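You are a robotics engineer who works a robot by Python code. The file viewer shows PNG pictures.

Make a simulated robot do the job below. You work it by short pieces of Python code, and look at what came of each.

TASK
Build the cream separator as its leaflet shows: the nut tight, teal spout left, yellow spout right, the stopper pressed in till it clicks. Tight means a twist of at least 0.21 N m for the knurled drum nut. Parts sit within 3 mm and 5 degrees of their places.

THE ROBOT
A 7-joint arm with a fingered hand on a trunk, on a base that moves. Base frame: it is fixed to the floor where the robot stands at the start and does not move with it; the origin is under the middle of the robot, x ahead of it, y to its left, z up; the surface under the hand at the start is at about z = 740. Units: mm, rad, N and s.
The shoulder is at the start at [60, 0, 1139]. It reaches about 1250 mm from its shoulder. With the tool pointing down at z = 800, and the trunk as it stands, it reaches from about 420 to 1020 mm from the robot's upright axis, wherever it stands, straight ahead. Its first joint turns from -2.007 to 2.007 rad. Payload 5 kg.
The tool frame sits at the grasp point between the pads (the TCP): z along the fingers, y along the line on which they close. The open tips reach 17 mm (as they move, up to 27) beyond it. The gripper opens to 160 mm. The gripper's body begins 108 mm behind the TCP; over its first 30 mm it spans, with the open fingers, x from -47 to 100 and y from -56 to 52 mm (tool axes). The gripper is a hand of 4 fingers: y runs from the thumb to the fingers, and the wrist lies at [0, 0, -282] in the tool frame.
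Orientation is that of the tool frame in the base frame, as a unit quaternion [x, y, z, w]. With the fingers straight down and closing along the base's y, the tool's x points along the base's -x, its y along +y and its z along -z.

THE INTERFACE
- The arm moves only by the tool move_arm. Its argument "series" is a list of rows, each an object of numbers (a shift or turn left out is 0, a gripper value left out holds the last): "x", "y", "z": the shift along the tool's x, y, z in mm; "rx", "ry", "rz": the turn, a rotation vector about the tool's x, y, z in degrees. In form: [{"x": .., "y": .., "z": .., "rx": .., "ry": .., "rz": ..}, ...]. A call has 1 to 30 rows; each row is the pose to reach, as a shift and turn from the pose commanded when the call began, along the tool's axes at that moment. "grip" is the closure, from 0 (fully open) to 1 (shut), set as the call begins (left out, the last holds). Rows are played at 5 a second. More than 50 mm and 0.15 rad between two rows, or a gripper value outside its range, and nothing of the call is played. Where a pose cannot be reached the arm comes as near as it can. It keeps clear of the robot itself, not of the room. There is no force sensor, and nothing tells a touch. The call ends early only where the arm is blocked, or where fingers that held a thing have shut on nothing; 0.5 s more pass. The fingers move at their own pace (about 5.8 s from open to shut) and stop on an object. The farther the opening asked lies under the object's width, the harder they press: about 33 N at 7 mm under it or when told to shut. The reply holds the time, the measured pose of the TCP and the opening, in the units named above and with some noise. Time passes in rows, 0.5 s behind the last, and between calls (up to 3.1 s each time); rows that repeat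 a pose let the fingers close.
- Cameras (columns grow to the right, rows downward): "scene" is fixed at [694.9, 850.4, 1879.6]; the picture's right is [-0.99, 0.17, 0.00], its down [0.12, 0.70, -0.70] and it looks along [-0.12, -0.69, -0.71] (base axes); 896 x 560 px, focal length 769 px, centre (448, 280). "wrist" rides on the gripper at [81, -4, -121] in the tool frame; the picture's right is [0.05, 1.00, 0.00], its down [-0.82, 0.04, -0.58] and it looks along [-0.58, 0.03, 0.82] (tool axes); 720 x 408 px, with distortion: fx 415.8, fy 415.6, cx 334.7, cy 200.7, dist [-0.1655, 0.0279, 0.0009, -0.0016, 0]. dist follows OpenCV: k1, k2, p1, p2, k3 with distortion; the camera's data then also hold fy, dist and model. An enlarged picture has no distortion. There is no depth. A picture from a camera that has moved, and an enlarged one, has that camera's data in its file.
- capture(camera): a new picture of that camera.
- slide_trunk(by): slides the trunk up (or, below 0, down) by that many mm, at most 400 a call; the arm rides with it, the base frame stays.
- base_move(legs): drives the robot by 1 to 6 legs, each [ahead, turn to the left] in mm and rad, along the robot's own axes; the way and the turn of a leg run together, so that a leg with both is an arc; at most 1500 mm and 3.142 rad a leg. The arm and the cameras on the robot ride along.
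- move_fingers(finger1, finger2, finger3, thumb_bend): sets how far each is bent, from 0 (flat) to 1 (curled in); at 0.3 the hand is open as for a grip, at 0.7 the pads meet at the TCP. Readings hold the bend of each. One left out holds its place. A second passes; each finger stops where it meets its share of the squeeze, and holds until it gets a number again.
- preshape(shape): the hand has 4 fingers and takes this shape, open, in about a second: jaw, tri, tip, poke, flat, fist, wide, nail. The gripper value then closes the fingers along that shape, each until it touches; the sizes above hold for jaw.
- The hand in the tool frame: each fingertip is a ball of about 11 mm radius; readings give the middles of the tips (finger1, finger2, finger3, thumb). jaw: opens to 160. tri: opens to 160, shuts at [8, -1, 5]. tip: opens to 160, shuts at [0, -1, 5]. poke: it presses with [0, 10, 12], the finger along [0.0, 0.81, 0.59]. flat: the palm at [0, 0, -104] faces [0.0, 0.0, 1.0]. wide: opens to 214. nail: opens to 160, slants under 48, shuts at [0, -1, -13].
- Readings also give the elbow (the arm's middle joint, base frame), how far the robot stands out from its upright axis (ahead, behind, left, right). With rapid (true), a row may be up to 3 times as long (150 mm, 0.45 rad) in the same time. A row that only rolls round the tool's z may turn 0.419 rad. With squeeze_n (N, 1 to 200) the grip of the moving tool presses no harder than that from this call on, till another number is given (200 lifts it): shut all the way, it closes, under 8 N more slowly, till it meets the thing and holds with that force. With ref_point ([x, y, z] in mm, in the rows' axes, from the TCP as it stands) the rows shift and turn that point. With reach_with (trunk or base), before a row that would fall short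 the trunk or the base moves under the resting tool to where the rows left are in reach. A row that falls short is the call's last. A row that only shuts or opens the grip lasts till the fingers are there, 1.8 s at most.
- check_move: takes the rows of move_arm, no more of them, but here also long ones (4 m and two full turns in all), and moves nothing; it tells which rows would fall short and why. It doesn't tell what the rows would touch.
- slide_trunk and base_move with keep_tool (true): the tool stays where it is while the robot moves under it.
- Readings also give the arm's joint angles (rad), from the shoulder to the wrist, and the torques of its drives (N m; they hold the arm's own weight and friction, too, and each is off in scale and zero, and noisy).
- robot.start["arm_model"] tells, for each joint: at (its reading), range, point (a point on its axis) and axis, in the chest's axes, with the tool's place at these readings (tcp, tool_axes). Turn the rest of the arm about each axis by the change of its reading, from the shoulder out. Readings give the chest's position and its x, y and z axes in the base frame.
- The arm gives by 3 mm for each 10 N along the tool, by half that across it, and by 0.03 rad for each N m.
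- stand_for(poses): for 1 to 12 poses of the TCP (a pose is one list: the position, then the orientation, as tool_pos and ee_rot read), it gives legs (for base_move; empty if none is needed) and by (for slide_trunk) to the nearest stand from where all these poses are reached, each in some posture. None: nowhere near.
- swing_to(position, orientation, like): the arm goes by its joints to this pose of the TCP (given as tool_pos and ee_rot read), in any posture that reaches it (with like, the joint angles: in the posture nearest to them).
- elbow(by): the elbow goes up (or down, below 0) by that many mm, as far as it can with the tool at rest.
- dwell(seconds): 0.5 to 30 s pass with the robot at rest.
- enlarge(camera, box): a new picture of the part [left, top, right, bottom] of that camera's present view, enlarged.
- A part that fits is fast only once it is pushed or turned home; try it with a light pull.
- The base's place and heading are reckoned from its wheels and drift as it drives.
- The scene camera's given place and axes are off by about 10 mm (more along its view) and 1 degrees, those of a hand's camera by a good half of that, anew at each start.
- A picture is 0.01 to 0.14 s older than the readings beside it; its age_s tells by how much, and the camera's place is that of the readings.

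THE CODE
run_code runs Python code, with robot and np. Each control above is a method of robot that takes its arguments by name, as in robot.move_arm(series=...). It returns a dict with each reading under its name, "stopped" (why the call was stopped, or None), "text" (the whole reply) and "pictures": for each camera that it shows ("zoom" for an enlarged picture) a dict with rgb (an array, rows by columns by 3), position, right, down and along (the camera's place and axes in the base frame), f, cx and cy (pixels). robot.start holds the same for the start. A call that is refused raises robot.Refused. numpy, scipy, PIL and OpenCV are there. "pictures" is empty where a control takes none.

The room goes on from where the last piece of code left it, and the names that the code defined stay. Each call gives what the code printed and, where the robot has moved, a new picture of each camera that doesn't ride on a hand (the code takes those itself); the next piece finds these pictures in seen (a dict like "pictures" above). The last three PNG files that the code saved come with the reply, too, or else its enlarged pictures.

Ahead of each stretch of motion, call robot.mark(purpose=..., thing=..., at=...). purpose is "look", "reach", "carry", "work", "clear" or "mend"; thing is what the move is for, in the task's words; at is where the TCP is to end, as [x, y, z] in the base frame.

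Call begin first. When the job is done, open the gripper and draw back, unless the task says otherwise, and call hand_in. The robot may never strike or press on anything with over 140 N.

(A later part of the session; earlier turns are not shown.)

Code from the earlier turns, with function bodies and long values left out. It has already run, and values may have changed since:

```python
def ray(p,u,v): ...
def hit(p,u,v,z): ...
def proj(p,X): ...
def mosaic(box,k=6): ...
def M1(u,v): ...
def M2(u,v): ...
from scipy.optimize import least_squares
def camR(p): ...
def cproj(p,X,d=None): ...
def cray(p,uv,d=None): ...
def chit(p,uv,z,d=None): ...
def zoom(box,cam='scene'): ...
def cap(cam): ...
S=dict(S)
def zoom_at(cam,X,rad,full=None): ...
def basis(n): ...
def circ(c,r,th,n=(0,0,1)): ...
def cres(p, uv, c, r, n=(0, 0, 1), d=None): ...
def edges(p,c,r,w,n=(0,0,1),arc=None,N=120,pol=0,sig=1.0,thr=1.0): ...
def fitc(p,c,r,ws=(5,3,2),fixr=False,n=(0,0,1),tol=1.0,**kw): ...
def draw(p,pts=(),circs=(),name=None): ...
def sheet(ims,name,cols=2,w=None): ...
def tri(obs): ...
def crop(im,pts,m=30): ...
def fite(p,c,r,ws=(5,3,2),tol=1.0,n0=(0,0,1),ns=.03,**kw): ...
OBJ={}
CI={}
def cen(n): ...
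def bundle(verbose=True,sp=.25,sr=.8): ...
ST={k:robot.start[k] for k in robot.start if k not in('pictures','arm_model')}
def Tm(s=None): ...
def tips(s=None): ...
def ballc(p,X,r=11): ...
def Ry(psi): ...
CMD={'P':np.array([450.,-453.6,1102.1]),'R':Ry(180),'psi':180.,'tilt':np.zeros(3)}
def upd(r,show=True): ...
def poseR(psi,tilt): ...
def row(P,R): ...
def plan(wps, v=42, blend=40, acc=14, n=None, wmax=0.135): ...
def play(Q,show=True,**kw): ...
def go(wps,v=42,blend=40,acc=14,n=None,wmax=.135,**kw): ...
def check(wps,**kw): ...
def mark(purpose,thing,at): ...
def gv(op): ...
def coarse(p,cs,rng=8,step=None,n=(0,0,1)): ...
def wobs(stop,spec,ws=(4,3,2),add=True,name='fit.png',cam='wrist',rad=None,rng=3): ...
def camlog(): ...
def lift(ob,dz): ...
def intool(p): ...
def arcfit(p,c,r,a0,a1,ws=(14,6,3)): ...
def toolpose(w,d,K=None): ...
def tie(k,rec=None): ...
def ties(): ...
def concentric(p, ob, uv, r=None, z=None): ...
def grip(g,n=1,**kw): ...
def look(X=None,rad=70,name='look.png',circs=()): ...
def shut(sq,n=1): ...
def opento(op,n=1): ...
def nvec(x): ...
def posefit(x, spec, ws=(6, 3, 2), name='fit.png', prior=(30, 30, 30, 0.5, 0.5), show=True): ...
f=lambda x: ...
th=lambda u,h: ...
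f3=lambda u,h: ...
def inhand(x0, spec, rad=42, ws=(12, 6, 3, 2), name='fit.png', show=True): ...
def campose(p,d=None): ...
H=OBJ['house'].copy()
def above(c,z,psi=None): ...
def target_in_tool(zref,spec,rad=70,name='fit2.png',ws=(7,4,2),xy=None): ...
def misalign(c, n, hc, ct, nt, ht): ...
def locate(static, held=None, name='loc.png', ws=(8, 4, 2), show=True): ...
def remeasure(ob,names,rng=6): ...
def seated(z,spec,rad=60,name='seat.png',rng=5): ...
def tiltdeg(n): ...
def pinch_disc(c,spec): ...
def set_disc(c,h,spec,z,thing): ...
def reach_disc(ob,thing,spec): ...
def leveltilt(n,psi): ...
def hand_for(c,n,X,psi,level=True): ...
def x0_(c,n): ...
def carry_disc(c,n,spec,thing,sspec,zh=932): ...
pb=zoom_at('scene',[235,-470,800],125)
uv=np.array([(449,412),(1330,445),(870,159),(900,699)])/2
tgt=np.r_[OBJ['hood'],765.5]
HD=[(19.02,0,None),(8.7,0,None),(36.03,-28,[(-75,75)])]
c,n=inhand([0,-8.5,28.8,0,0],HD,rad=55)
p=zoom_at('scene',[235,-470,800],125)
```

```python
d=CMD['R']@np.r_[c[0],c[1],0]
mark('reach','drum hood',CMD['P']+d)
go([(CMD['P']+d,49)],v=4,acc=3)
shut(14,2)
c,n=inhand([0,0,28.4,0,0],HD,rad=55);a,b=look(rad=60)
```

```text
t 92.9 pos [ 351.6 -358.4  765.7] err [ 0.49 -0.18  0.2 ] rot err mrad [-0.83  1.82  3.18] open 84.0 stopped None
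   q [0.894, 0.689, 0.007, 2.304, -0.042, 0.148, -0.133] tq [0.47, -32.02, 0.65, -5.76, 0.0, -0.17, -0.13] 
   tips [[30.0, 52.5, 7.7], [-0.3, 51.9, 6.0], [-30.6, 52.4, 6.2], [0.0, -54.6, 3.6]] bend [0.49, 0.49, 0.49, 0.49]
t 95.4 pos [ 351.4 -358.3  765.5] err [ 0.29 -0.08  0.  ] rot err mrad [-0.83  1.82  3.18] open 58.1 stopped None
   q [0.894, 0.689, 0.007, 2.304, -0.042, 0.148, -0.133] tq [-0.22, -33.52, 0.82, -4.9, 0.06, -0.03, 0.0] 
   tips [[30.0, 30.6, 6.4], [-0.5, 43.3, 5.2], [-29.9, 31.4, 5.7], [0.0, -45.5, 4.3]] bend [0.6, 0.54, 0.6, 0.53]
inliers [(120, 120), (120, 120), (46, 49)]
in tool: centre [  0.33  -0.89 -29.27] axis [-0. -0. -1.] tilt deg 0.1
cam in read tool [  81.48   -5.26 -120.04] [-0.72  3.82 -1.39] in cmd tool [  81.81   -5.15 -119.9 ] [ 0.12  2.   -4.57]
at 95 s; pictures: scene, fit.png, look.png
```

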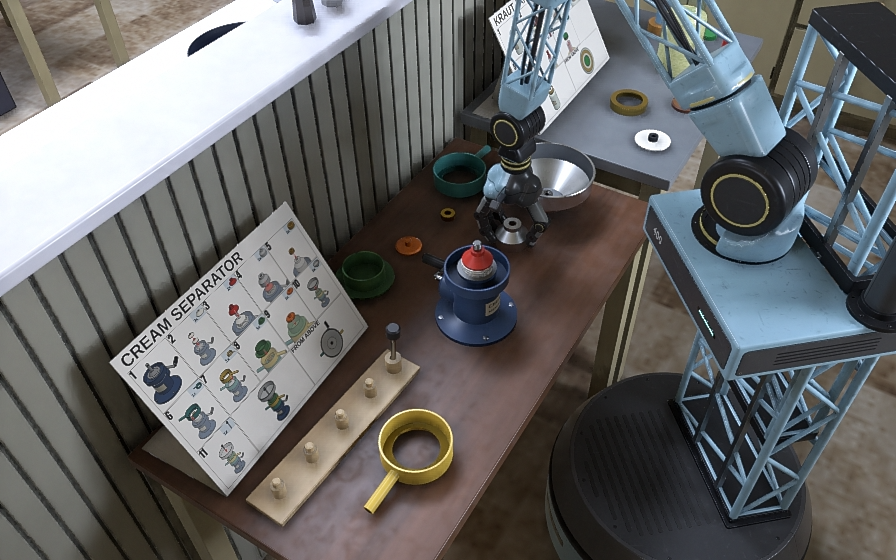

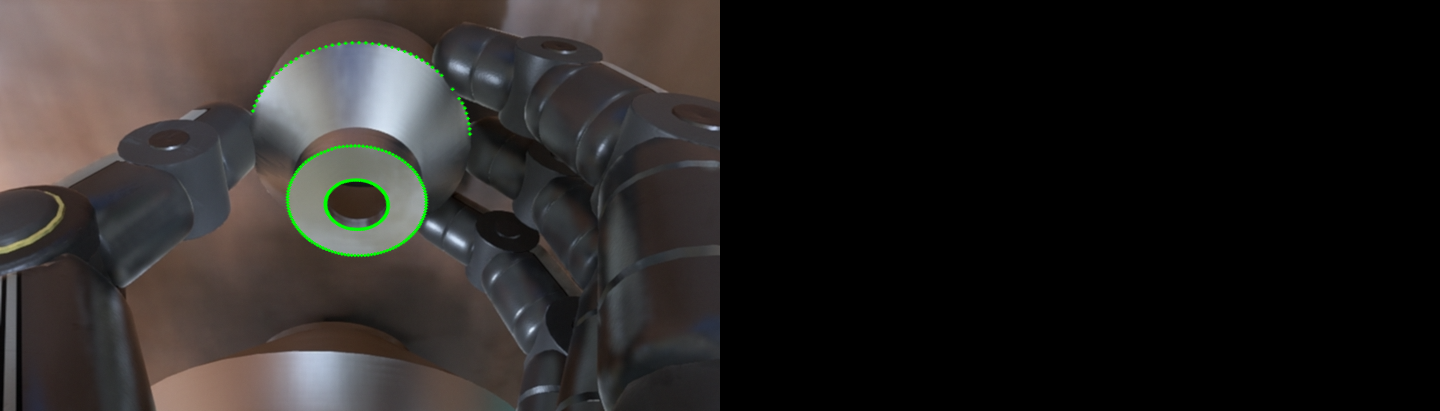

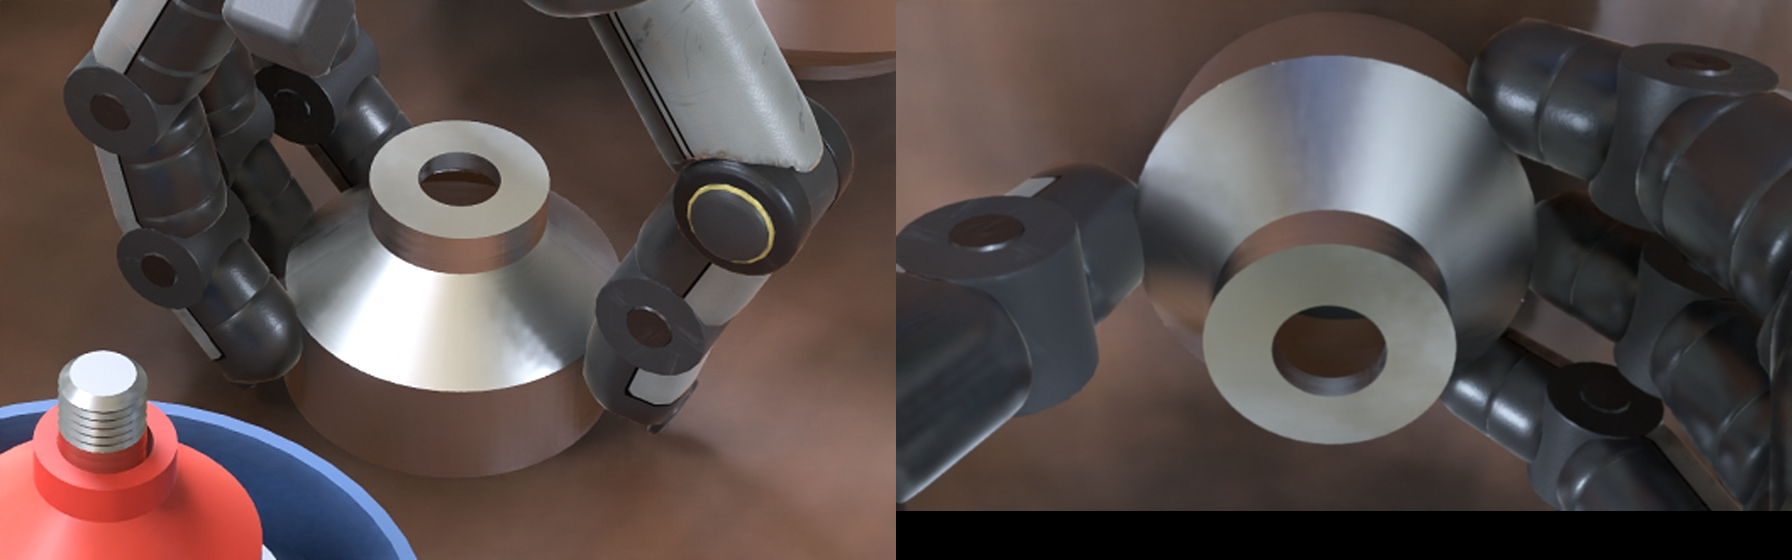

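```python
def go2(parts,**kw):
    # several legs with their own speeds, played as one series
    keep={k:np.copy(v) for k,v in CMD.items()};Qs=[]
    for wps,o in parts:
        Q=plan(wps,**o);Qs.append(Q);CMD.update(P=Q[-1,:3],psi=Q[-1,3],tilt=Q[-1,4:])
    CMD.update(keep);Q=np.concatenate(Qs);print(len(Q),'rows');return play(Q,**kw)
UP=np.array([0,0,-1.])
mark('carry','drum hood',np.r_[H,901])
o=H+[.2,.1]
go2([([(np.r_[CMD['P'][:2]+[6,7],985],49),hand_for(c,UP,np.r_[o,1035],49),hand_for(c,UP,np.r_[o,985],49)],dict(v=28,blend=[70,30],acc=6)),([hand_for(c,UP,np.r_[o,949],49)],dict(v=8,acc=5))])
c,n=inhand(x0_(c,n),HD,rad=55)
P,R=locate([[('h_rim',[(-80,60)]),('h_rimi',[(-80,60)]),('h_plate',[(-60,60)])]],(c,n,[(19.02,0,None),(8.7,0,None)]))
h=P+R@(c-4*n);print('hole',h,'off',h[:2]-H,'axis',R@n);a,b=look(rad=60)
```

```text
27 rows
t 101.2 pos [ 471.2 -158.2  920. ] err [-0.02  0.65  0.27] rot err mrad [-0.83  1.82  3.18] open 57.8 stopped None
   q [0.506, 0.332, 0.154, 2.363, -0.117, 0.454, 0.457] tq [-1.69, -25.46, 1.49, -9.16, 0.04, -0.16, -0.15] 
   tips [[30.0, 30.6, 6.4], [-0.5, 43.3, 5.2], [-29.9, 31.4, 5.7], [0.0, -45.5, 4.3]] bend [0.6, 0.54, 0.6, 0.53]
inliers [(119, 120), (117, 120), (45, 50)]
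in tool: centre [  0.03  -0.89 -29.16] axis [-0.01  0.   -1.  ] tilt deg 0.7
inliers [(16, 17), (20, 22), (38, 40), (120, 120), (120, 120)]
true-cmd [-0.29 -0.25 -0.14] [0.2  1.03 3.18] true-read [-0.26 -0.9  -0.42] true-camread [-0.4   0.18  0.26]
hole [ 470.34 -158.47  944.75] off [-0.23 -0.35] axis [-0.01 -0.01  1.  ]
cam in read tool [  81.41   -3.35 -120.75] [0.44 2.82 1.51] in cmd tool [  82.1    -3.95 -120.87] [ 1.27  1.   -1.66]
at 101 s; pictures: scene, fit.png, loc.png, look.png
```

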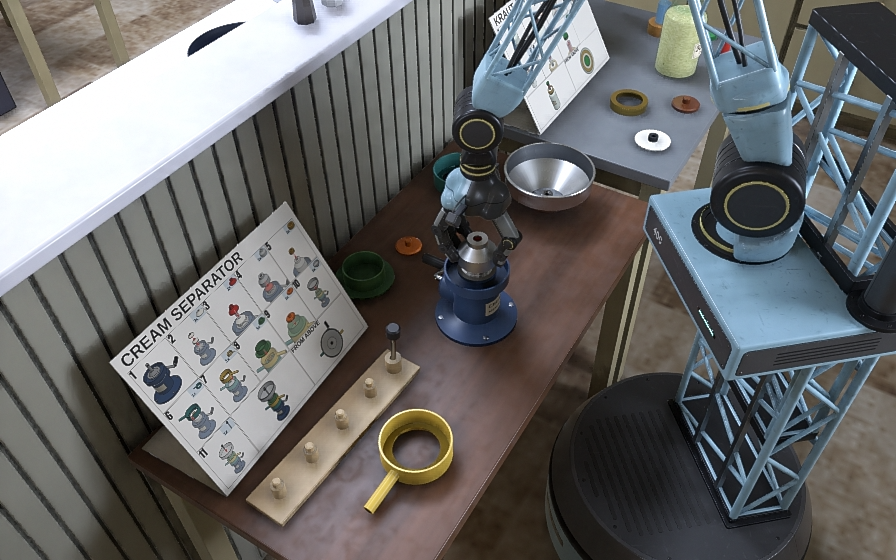

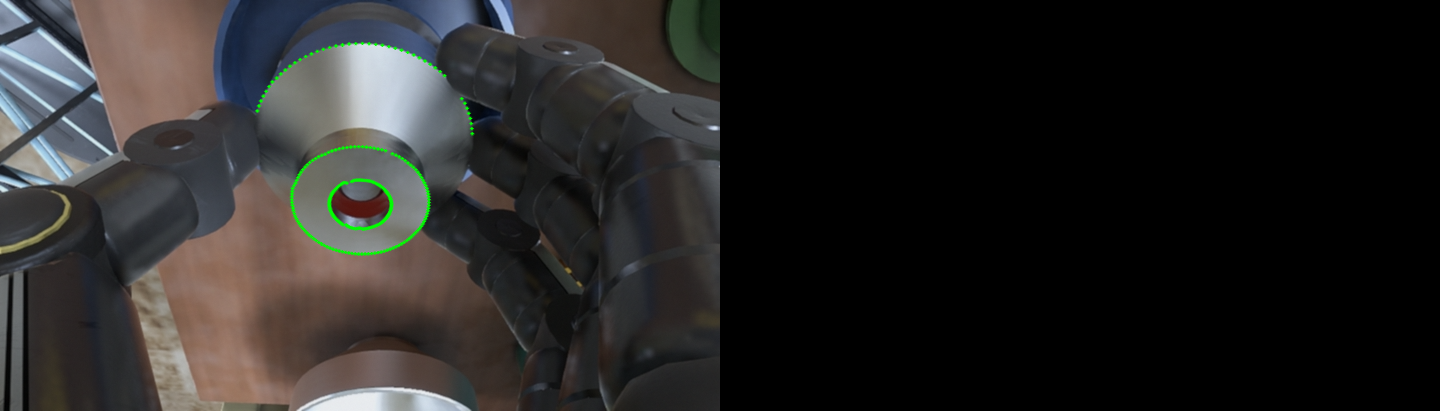

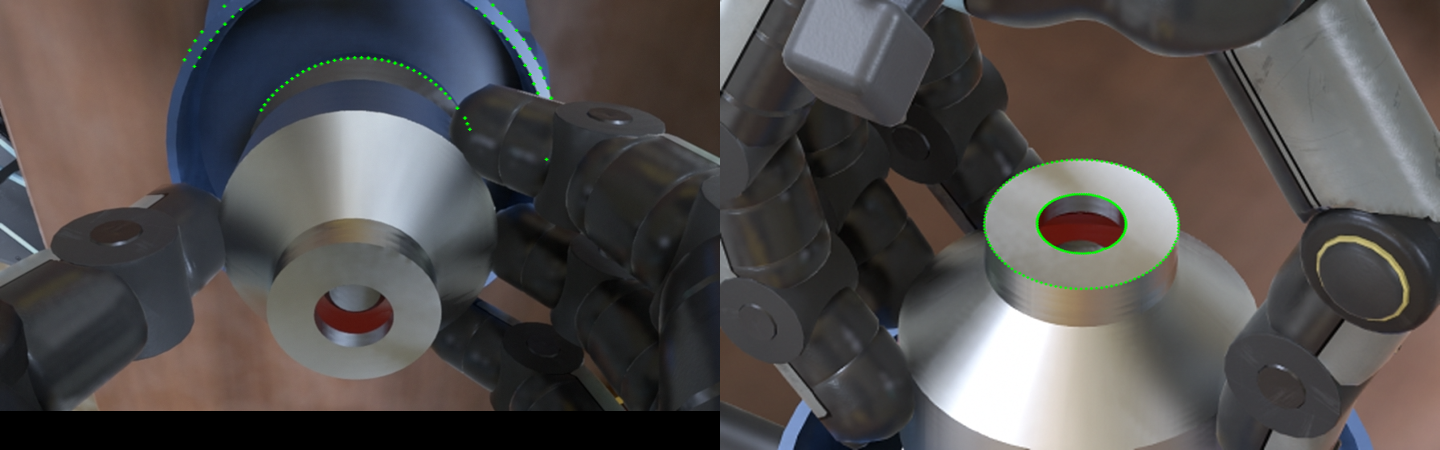

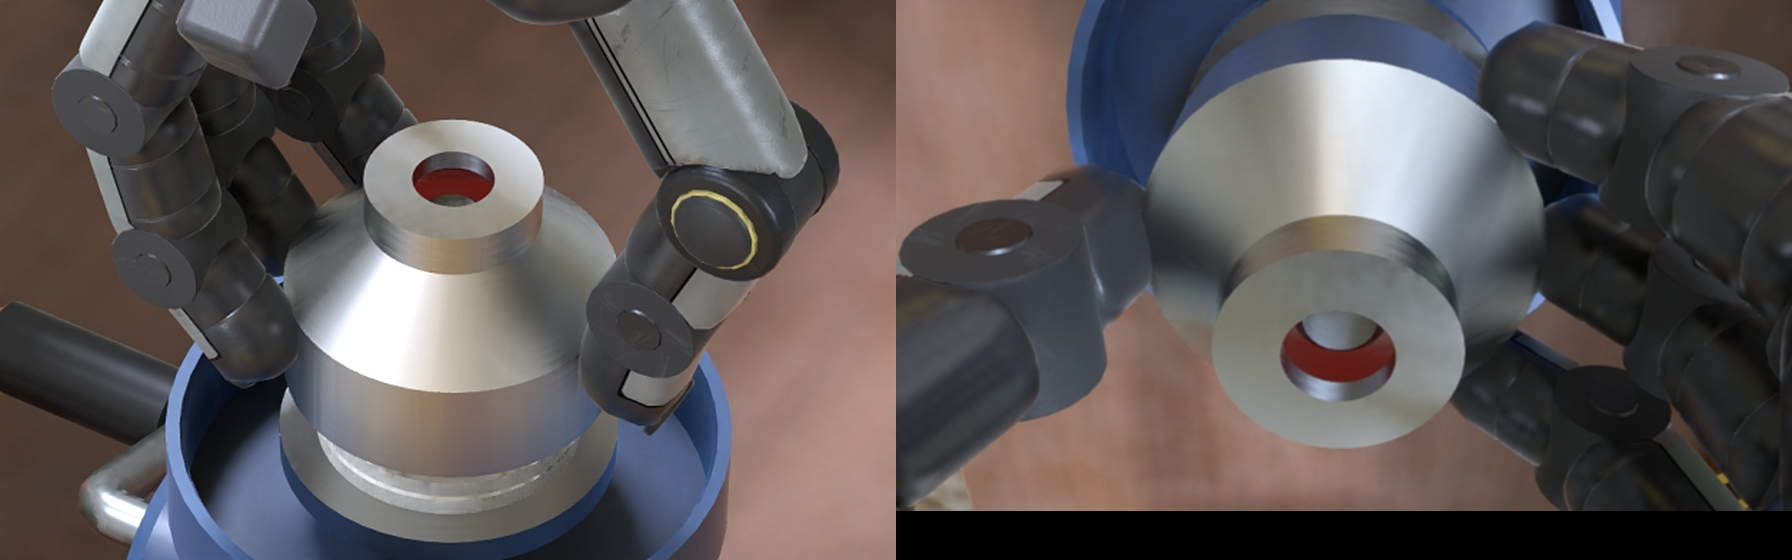

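```python
xy=CMD['P'][:2]+(H-h[:2])*.6
go([(np.r_[xy,917],49),(np.r_[xy,900.7],49)],v=4,acc=2,blend=1)
HD2=[(19.02,0,[(-140,140)]),(8.7,0,[(-70,70)]),(36.03,-28,[(-75,75)])]
c2,n2=inhand(x0_(c,n),HD2,rad=55);assert np.linalg.norm(c2-c)<2.5
mark('clear','drum hood',CMD['P']+[0,0,90]);opento(84)
go([(np.r_[xy,990],49)],v=30,acc=9)
z5=seated(929.8,[(19.02,0,[(-140,140)]),(8.7,0,[(-70,70)]),(36.03,-28,[(-90,90)])],rng=3);a,b=look(np.r_[H,920],rad=60)
```

```text
t 102.8 pos [ 471.5 -159.6  901.1] err [ 0.14 -0.96  0.4 ] rot err mrad [-0.83  1.82  3.18] open 57.8 stopped None
   q [0.492, 0.37, 0.14, 2.367, -0.131, 0.412, 0.471] tq [-1.8, -24.54, 0.78, -9.35, -0.11, -0.29, 0.04] 
   tips [[30.0, 30.6, 6.4], [-0.5, 43.3, 5.2], [-29.6, 29.5, 6.0], [0.0, -45.5, 4.3]] bend [0.6, 0.54, 0.6, 0.53]
inliers [(94, 94), (39, 39), (46, 50)]
in tool: centre [  0.28  -0.93 -29.22] axis [-0. -0. -1.] tilt deg 0.2
t 104.5 pos [ 470.7 -160.   899.8] err [-0.66 -1.36 -0.9 ] rot err mrad [-0.83  1.82  3.18] open 84.4 stopped None
   q [0.492, 0.374, 0.138, 2.367, -0.131, 0.408, 0.471] tq [-1.38, -26.26, 1.24, -9.49, 0.12, -0.12, -0.16] 
   tips [[30.8, 52.2, 5.4], [0.6, 53.1, 5.3], [-29.5, 52.1, 6.8], [-0.1, -55.7, 3.7]] bend [0.49, 0.49, 0.49, 0.49]
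t 106.2 pos [ 471.8 -159.8  989.6] err [ 0.44 -1.16 -0.4 ] rot err mrad [-0.83  1.82  3.18] open 84.1 stopped None
   q [0.525, 0.194, 0.171, 2.328, -0.058, 0.623, 0.403] tq [-1.43, -20.77, 1.47, -11.58, 0.21, -0.06, -0.09] 
   tips [[30.8, 52.2, 5.4], [0.6, 53.1, 5.3], [-29.5, 52.1, 6.8], [-0.7, -54.8, 3.9]] bend [0.49, 0.49, 0.49, 0.49]
inliers [(92, 94), (39, 40), (60, 60)]
if on the axis: z 930.18 side offset [ 0.5  -0.11] tilt deg [ 0.03 -0.02]
cam in read tool [  81.42   -6.4  -120.64] [-1.    4.51  1.64] in cmd tool [  81.03   -5.47 -120.1 ] [-0.16  2.69 -1.53]
at 106 s; pictures: scene, fit.png, seat.png, look.png
```

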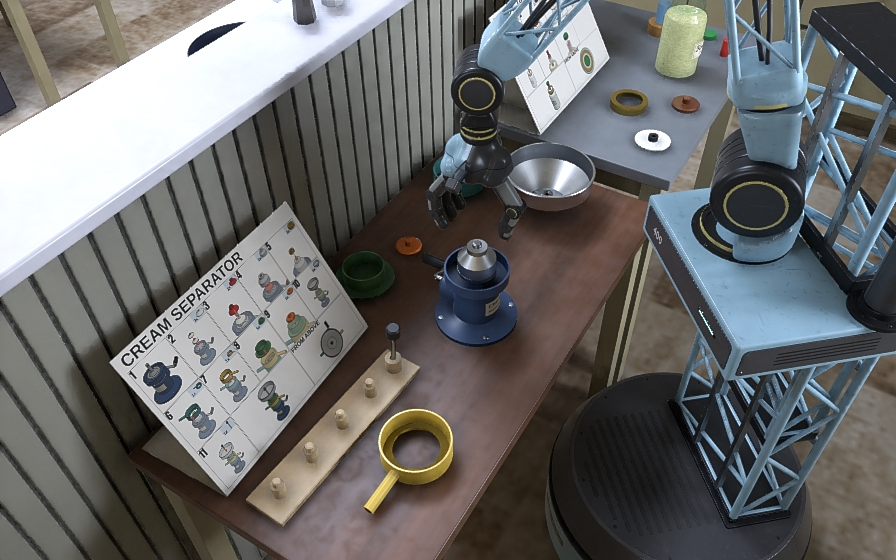

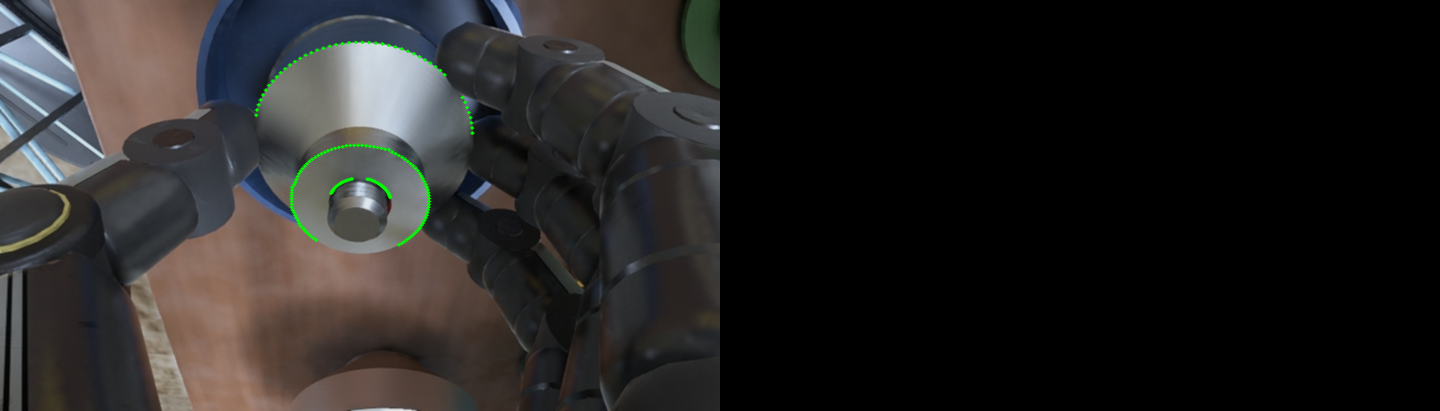

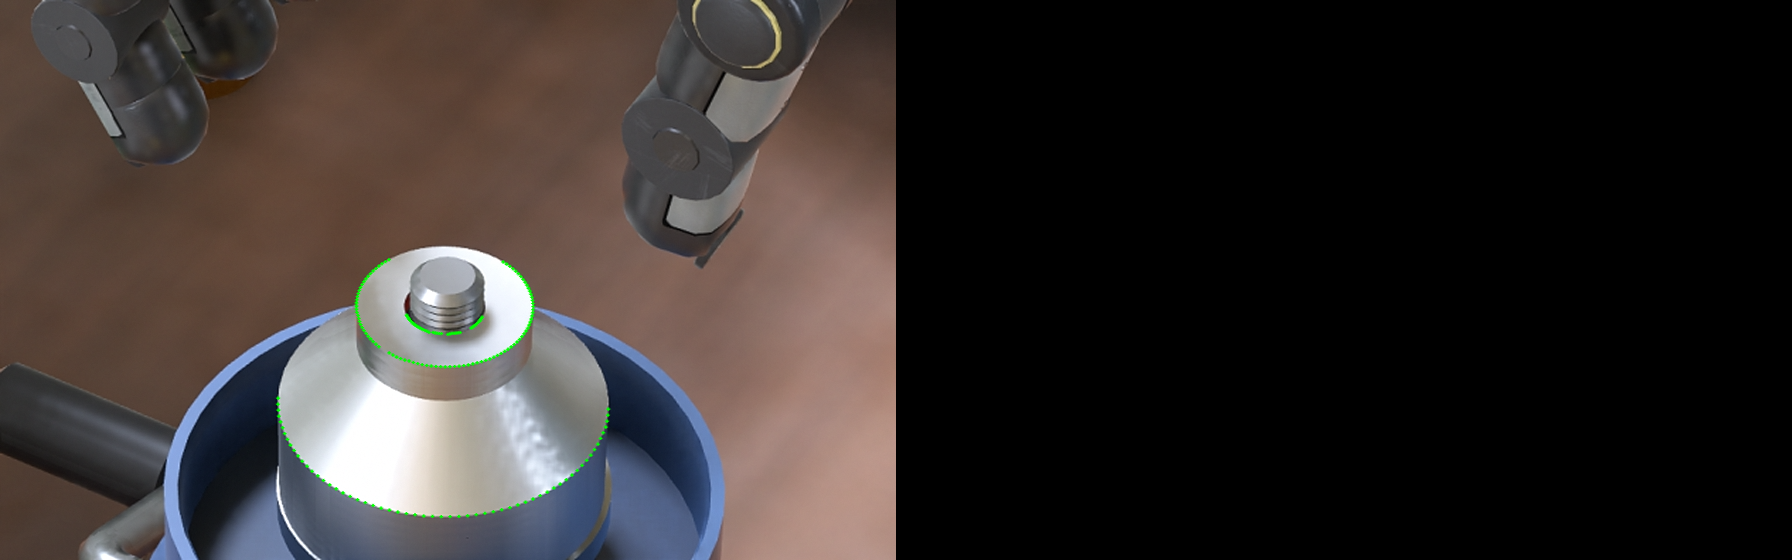

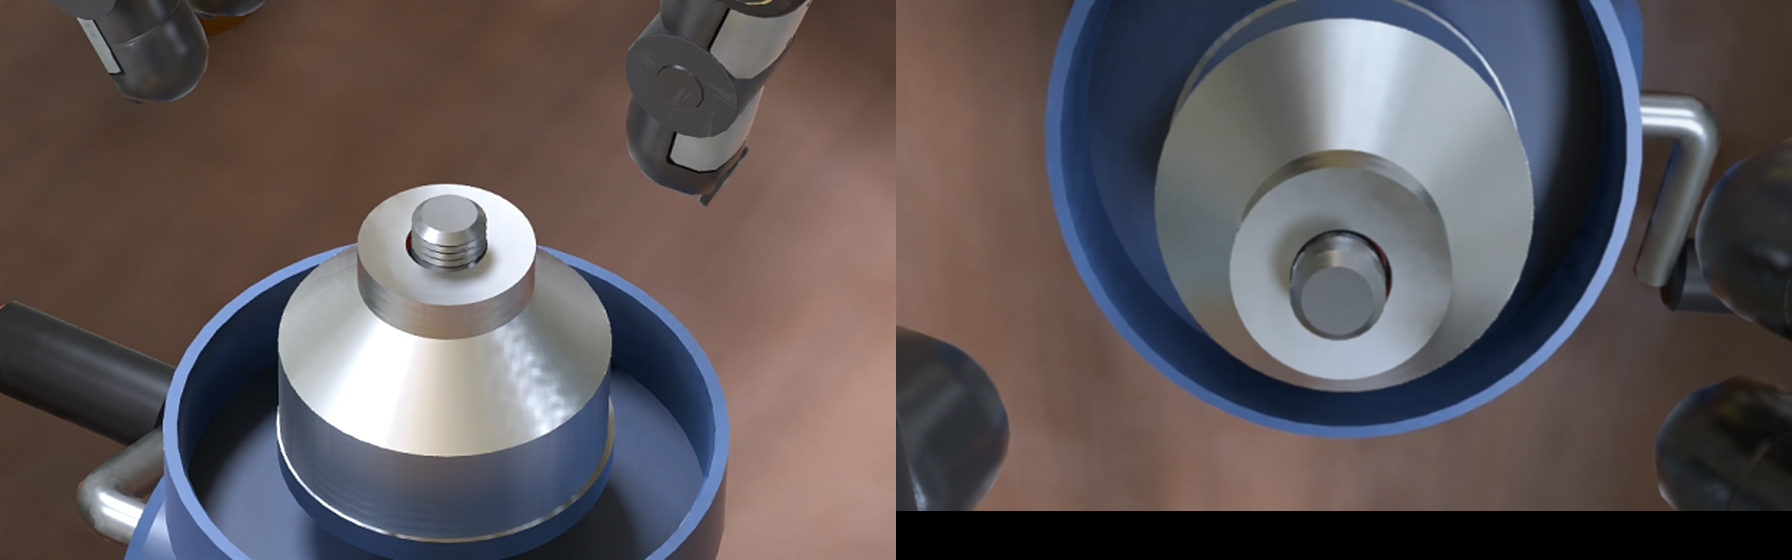

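```python
A=np.array([np.cos(np.radians(-41)),np.sin(np.radians(-41)),0])
print('table back edge a',[round(chit(S,M1(*uv),741.8)@A,1) for uv in [(757,43),(487,300),(200,580)]])
OBJ['hood']=H+[.5,-.3]
for k_,z in [('hood_o',929.9),('hood_i',929.9),('hood_s',901.9)]:CI[k_]['z']=z
NUT=OBJ['nut'].copy()
mark('reach','knurled drum nut',np.r_[NUT,759.5])
upd(robot.preshape(shape='tip'))
go([(np.r_[NUT,940],110),(np.r_[NUT,800],110)],v=34,blend=70,acc=7,grip=gv(46),squeeze_n=7)
ND=[(16,0,None),(8.31,0,None)]
c,n=inhand([0,0,-45.5,0,0],ND,rad=30);a,b=look(rad=110)
```

```text
table back edge a [np.float64(804.6), np.float64(809.0), np.float64(810.8)]
t 107.1 pos [ 471.8 -159.7  990. ] err [ 0.44 -1.06  0.  ] rot err mrad [-0.83  1.82  3.18] open 159.1 stopped None
   q [0.525, 0.194, 0.171, 2.328, -0.058, 0.625, 0.403] tq [-1.03, -21.88, 0.81, -11.81, 0.08, -0.1, -0.03] 
   tips [[29.7, 120.3, -10.9], [0.3, 90.0, 6.8], [-29.8, 120.0, -10.6], [0.5, -89.4, 6.4]] bend [0.05, 0.3, 0.06, 0.31]
t 111.1 pos [ 474.1 -464.8  800. ] err [1.52 0.62 0.  ] rot err mrad [-1.15 -1.64 -0.87] open 45.3 stopped None
   q [1.019, 0.768, 0.22, 1.913, -0.321, 0.492, -0.923] tq [-0.93, -39.97, 2.97, -9.38, 0.07, -0.08, -0.29] 
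   tips [[29.4, 121.8, -12.1], [0.2, 33.4, 6.3], [-29.0, 117.1, -9.1], [-0.4, -35.8, 4.1]] bend [0.03, 0.59, 0.06, 0.59]
inliers [(120, 120), (120, 120)]
in tool: centre [ 1.09 -0.2  45.35] axis [-0.  0. -1.] tilt deg 0.2
cam in read tool [  81.01   -6.13 -120.44] [ 0.89  6.02 -0.68] in cmd tool [  81.28   -4.56 -120.3 ] [-0.26  4.38  0.18]
at 111 s; pictures: scene, fit.png, look.png
```

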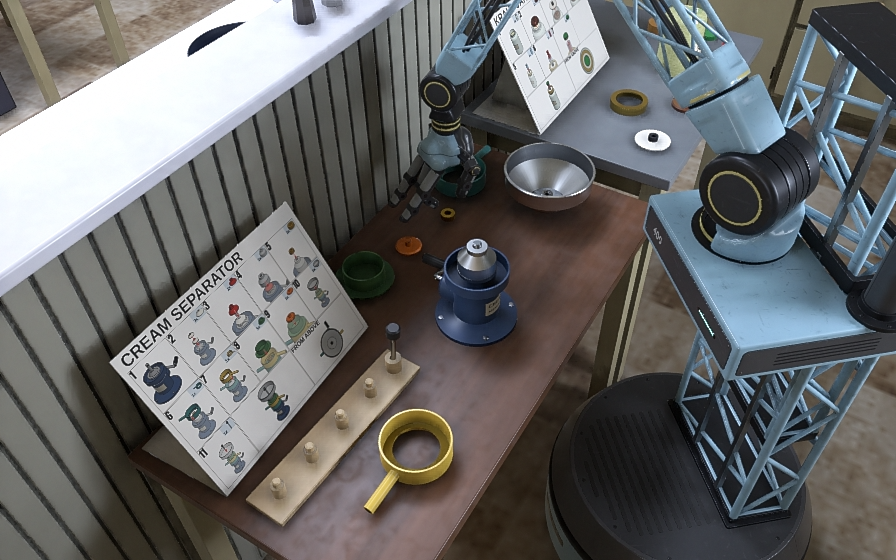

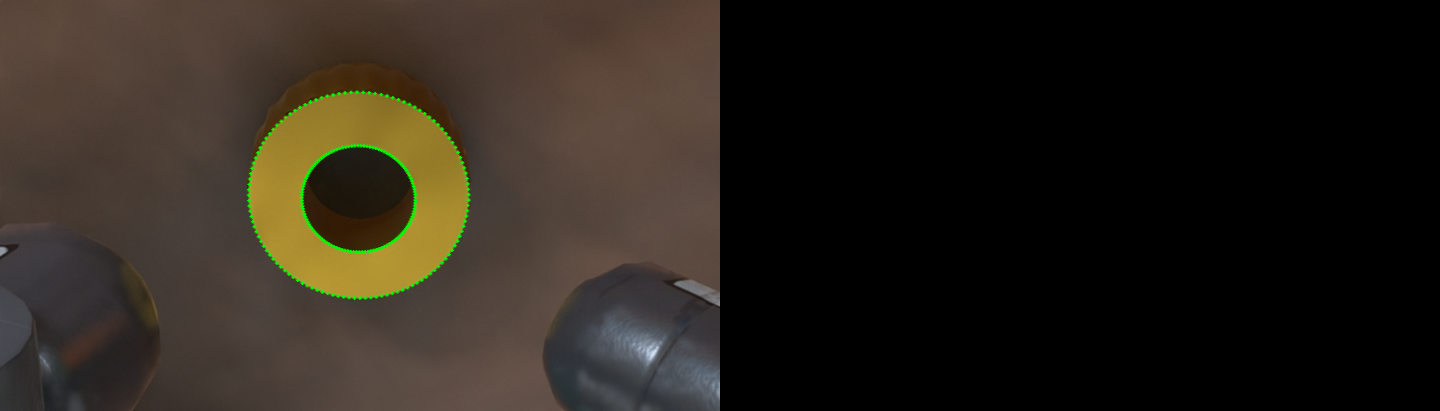

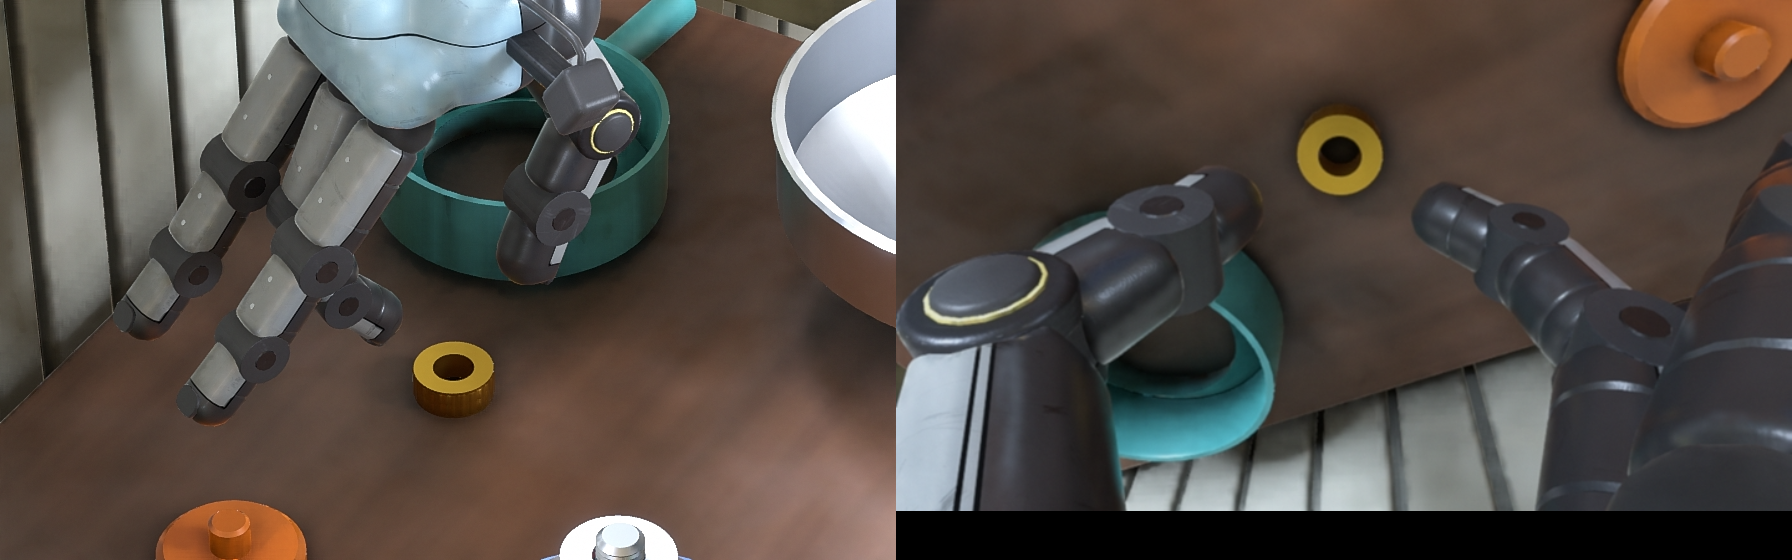

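```python
tgt=CMD['P']+CMD['R']@(c-[0,0,5.1]);print(tgt)
go([(tgt+[0,0,20],102),(tgt,102)],v=8,acc=3,blend=8)
c,n=inhand([0,0,-5.1,0,0],ND,rad=28);a,b=look(rad=40)
```

```text
[ 472.02 -464.47  759.75]
t 113.0 pos [ 472.8 -465.   760.1] err [ 0.78 -0.53  0.35] rot err mrad [2.81 0.3  3.13] open 45.3 stopped None
   q [0.977, 0.833, 0.166, 1.901, -0.288, 0.431, -0.815] tq [-0.62, -41.06, 3.45, -9.57, 0.2, -0.08, -0.07] 
   tips [[30.1, 124.7, -15.3], [0.2, 33.4, 6.3], [-29.9, 118.2, -10.2], [-0.4, -35.8, 4.1]] bend [0.01, 0.59, 0.05, 0.59]
inliers [(120, 120), (120, 120)]
in tool: centre [-0.14 -0.26  5.41] axis [ 0.  0. -1.] tilt deg 0.2
cam in read tool [  81.84   -4.57 -119.47] [-0.85  2.31 -2.38] in cmd tool [  80.81   -4.21 -120.05] [-1.15  5.12 -5.51]
at 113 s; pictures: scene, fit.png, look.png
```

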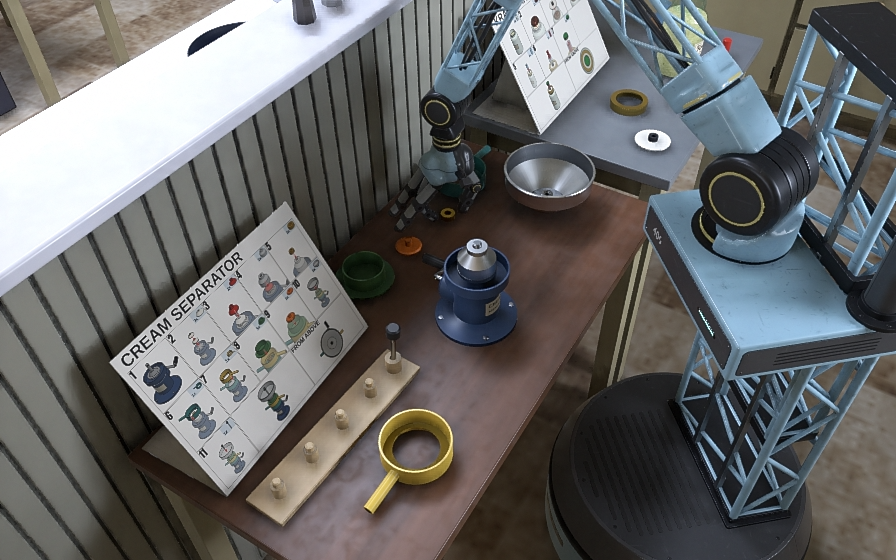

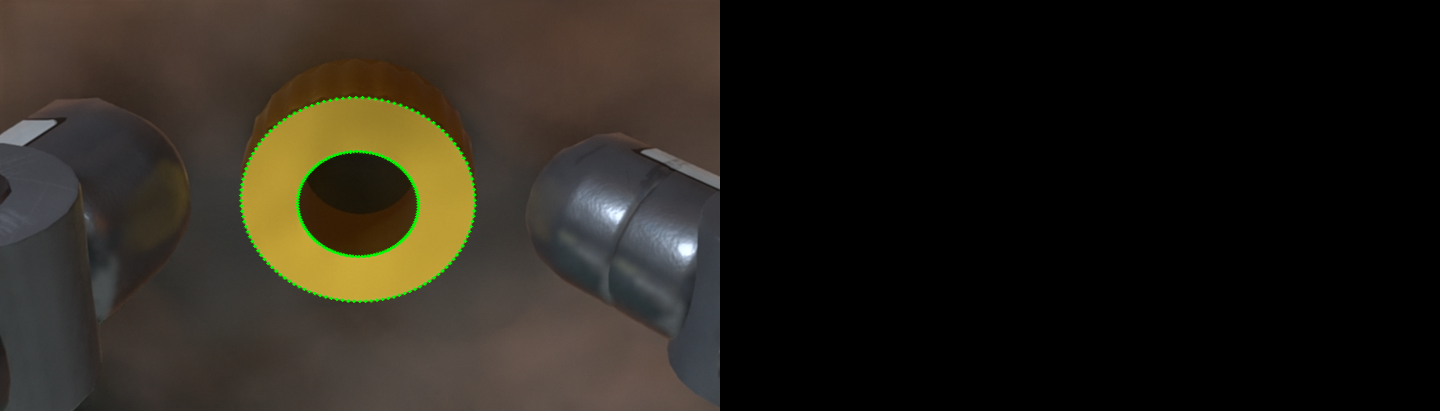

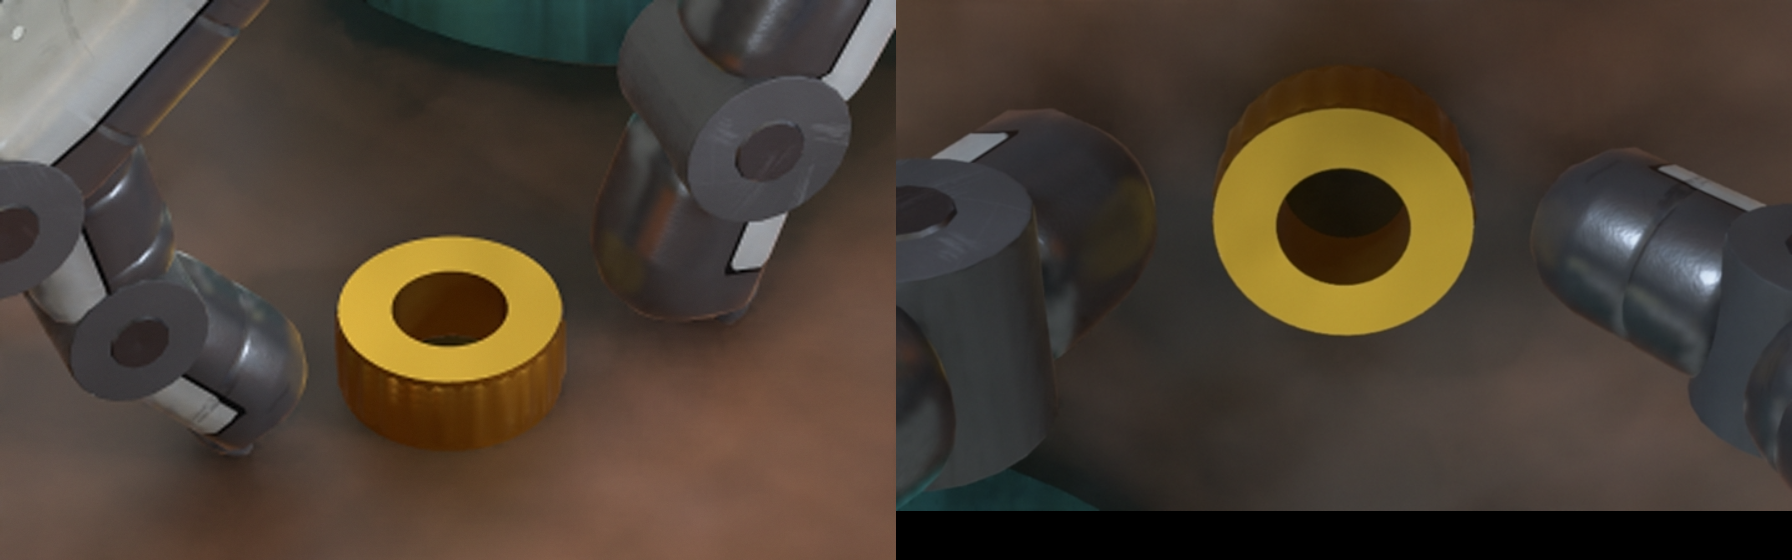

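```python
go([(CMD['P']+[0,0,-.6],None)],n=5,grip=gv(26))
c,n=inhand([0,0,-4.9,0,0],ND,rad=28);assert tiltdeg(n)<3
mark('carry','knurled drum nut',np.r_[H,950])
go([(CMD['P']+[0,0,25],None)],v=8,acc=4)
c,n=inhand(x0_(c,n),ND,rad=28);a,b=look(rad=40)
```

```text
t 115.5 pos [ 470.9 -464.6  758.6] err [-1.12 -0.13 -0.55] rot err mrad [ 3.4  -5.33  3.13] open 26.2 stopped None
   q [0.983, 0.831, 0.169, 1.904, -0.286, 0.429, -0.819] tq [-0.21, -39.47, 2.45, -8.65, -0.04, -0.05, -0.24] 
   tips [[29.7, 98.1, 3.7], [-0.5, 22.0, 5.3], [-29.9, 98.7, 3.1], [-0.4, -25.9, 4.0]] bend [0.24, 0.64, 0.23, 0.63]
inliers [(97, 106), (120, 120)]
in tool: centre [-0.54 -0.7   6.02] axis [ 0.01  0.   -1.  ] tilt deg 0.5
t 117.1 pos [ 472.  -463.6  783.5] err [-0.02  0.87 -0.65] rot err mrad [0.   0.   5.94] open 26.7 stopped None
   q [0.988, 0.791, 0.178, 1.911, -0.279, 0.464, -0.824] tq [-1.13, -39.95, 3.43, -9.15, 0.15, -0.02, -0.15] 
   tips [[30.0, 109.3, -4.0], [-0.5, 22.0, 5.3], [-28.8, 110.4, -3.0], [-0.4, -25.1, 3.7]] bend [0.15, 0.65, 0.15, 0.63]
inliers [(38, 48), (29, 41)]
in tool: centre [0.9  0.34 3.52] axis [-0.13 -0.08 -0.99] tilt deg 8.8
cam in read tool [  79.02   -3.7  -122.6 ] [-1.63  6.28  1.68] in cmd tool [  79.85   -4.   -121.95] [-1.61  6.28 -4.26]
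at 117 s; pictures: scene, fit.png, look.png
```

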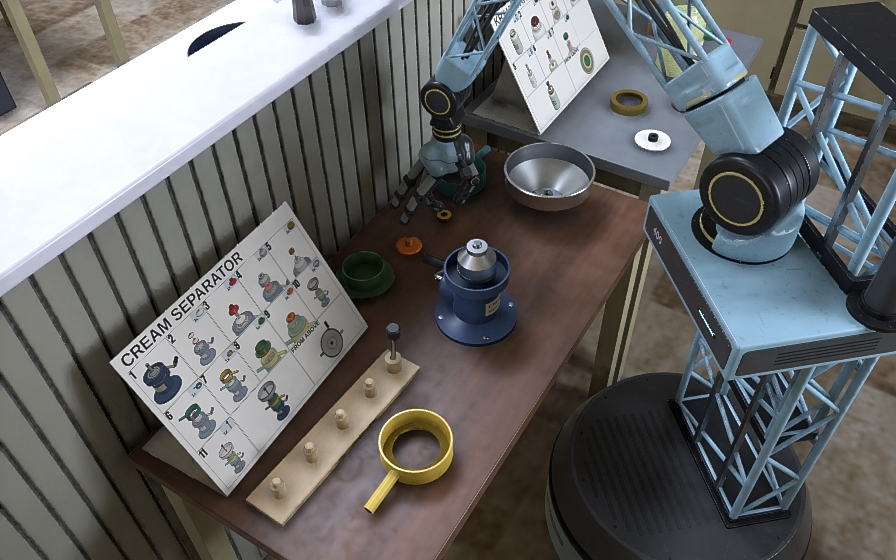

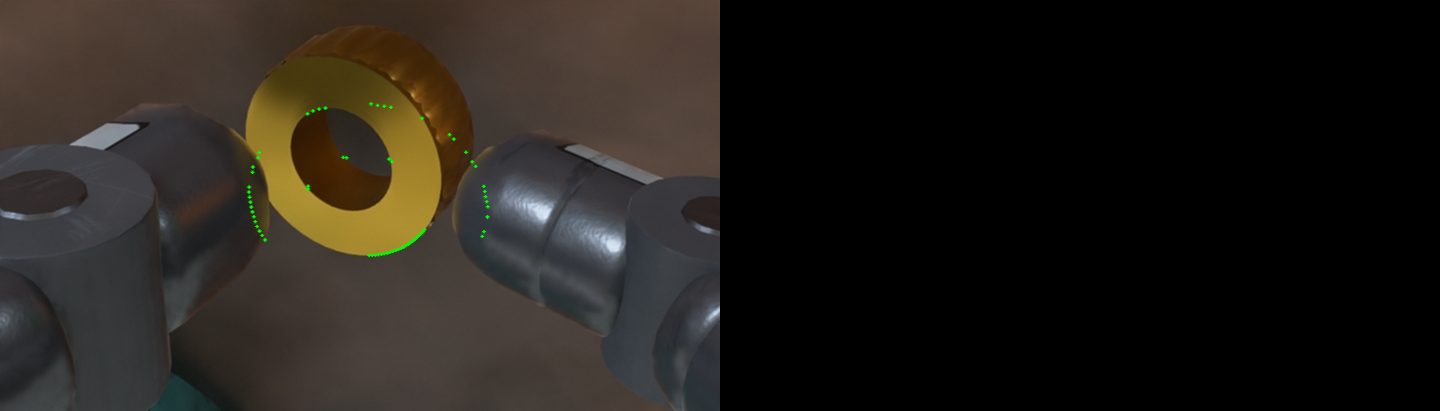

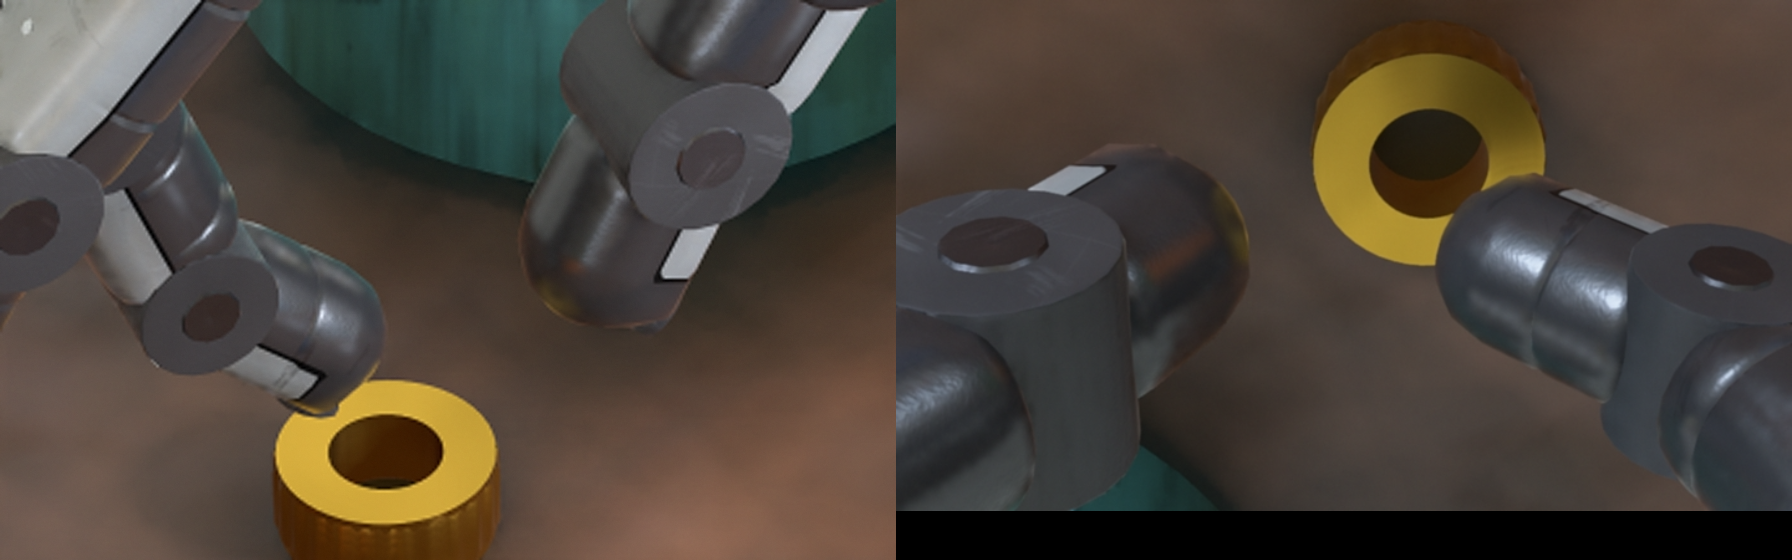

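```python
c,n=inhand([2,-12,-29.5,0,0],ND,rad=28);X=CMD['P']+CMD['R']@c;print(X)
mark('mend','knurled drum nut',np.r_[X[:2],745])
upd(robot.preshape(shape='nail'))
go([(np.r_[X[:2],780],102)],n=20,grip=gv(43),squeeze_n=5)
print(ST['text'])
c,n=inhand([0,0,-25.5,0,0],ND,rad=28);a,b=look(rad=50)
```

```text
inliers [(100, 104), (110, 113)]
in tool: centre [ 1.07 10.33 30.01] axis [-0.    0.01 -1.  ] tilt deg 0.4
[ 481.9  -461.27  754.14]
t 118.2 pos [ 471.8 -463.7  783.6] err [-0.22  0.77 -0.55] rot err mrad [0.   0.   4.38] open 158.5 stopped None
   q [0.988, 0.791, 0.178, 1.911, -0.279, 0.464, -0.824] tq [-1.47, -39.45, 2.97, -9.26, 0.15, -0.01, -0.17] 
   tips [[29.7, 124.0, -15.0], [0.0, 85.4, 8.2], [-30.4, 124.1, -15.5], [-0.2, -89.0, 5.6]] bend [0.02, 0.32, 0.02, 0.32]
t 124.8 pos [ 481.  -462.2  780.1] err [-0.9  -0.93  0.1 ] rot err mrad [0.   0.   4.38] open 41.8 stopped None
   q [0.97, 0.801, 0.176, 1.899, -0.278, 0.466, -0.812] tq [-0.67, -38.92, 2.74, -9.74, 0.24, -0.11, 0.0] 
   tips [[30.0, 124.5, -14.7], [0.1, 31.6, -11.7], [-30.4, 124.1, -15.5], [0.7, -35.1, -13.8]] bend [0.01, 0.64, 0.02, 0.5]
t: 124.8
tool_pos: [481.0, -462.2, 780.1]
ee_rot: [0.628, 0.779, 0.0, 0.0]
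opening: 41.8
shape: nail
bend: [0.01, 0.64, 0.02, 0.5]
fingertips: [[30.0, 124.5, -14.7], [0.1, 31.6, -11.7], [-30.4, 124.1, -15.5], [0.7, -35.1, -13.8]]
joint angles: [0.97, 0.801, 0.176, 1.899, -0.278, 0.466, -0.812]
joint torques: [-0.67, -38.92, 2.74, -9.74, 0.24, -0.11, 0.0]
elbow: [284.4, -314.6, 1456.6]
joints allow a turn about the tool's z of: [4.887, -2.793]
trunk travel left (down, up): [-494.0, 496.0]
robot x, y, heading: [-0.3, 3.4, -0.0]
stands out: [627.0, 310.0, 350.0, 528.0]
chest position: [0.3, -0.4, 1138.5]
chest axes: [[1.0, 0.0, 0.0], [0.0, 1.0, 0.0002], [0.0, -0.0002, 1.0]]
inliers [(120, 120), (120, 120)]
in tool: centre [ 0.14 -0.08 26.08] axis [ 0.  0. -1.] tilt deg 0.2
cam in read tool [  81.52   -3.58 -121.8 ] [-1.37  6.78 -0.26] in cmd tool [  80.78   -5.01 -121.9 ] [-1.36  6.78 -4.64]
at 125 s; pictures: scene, fit.png, look.png
```

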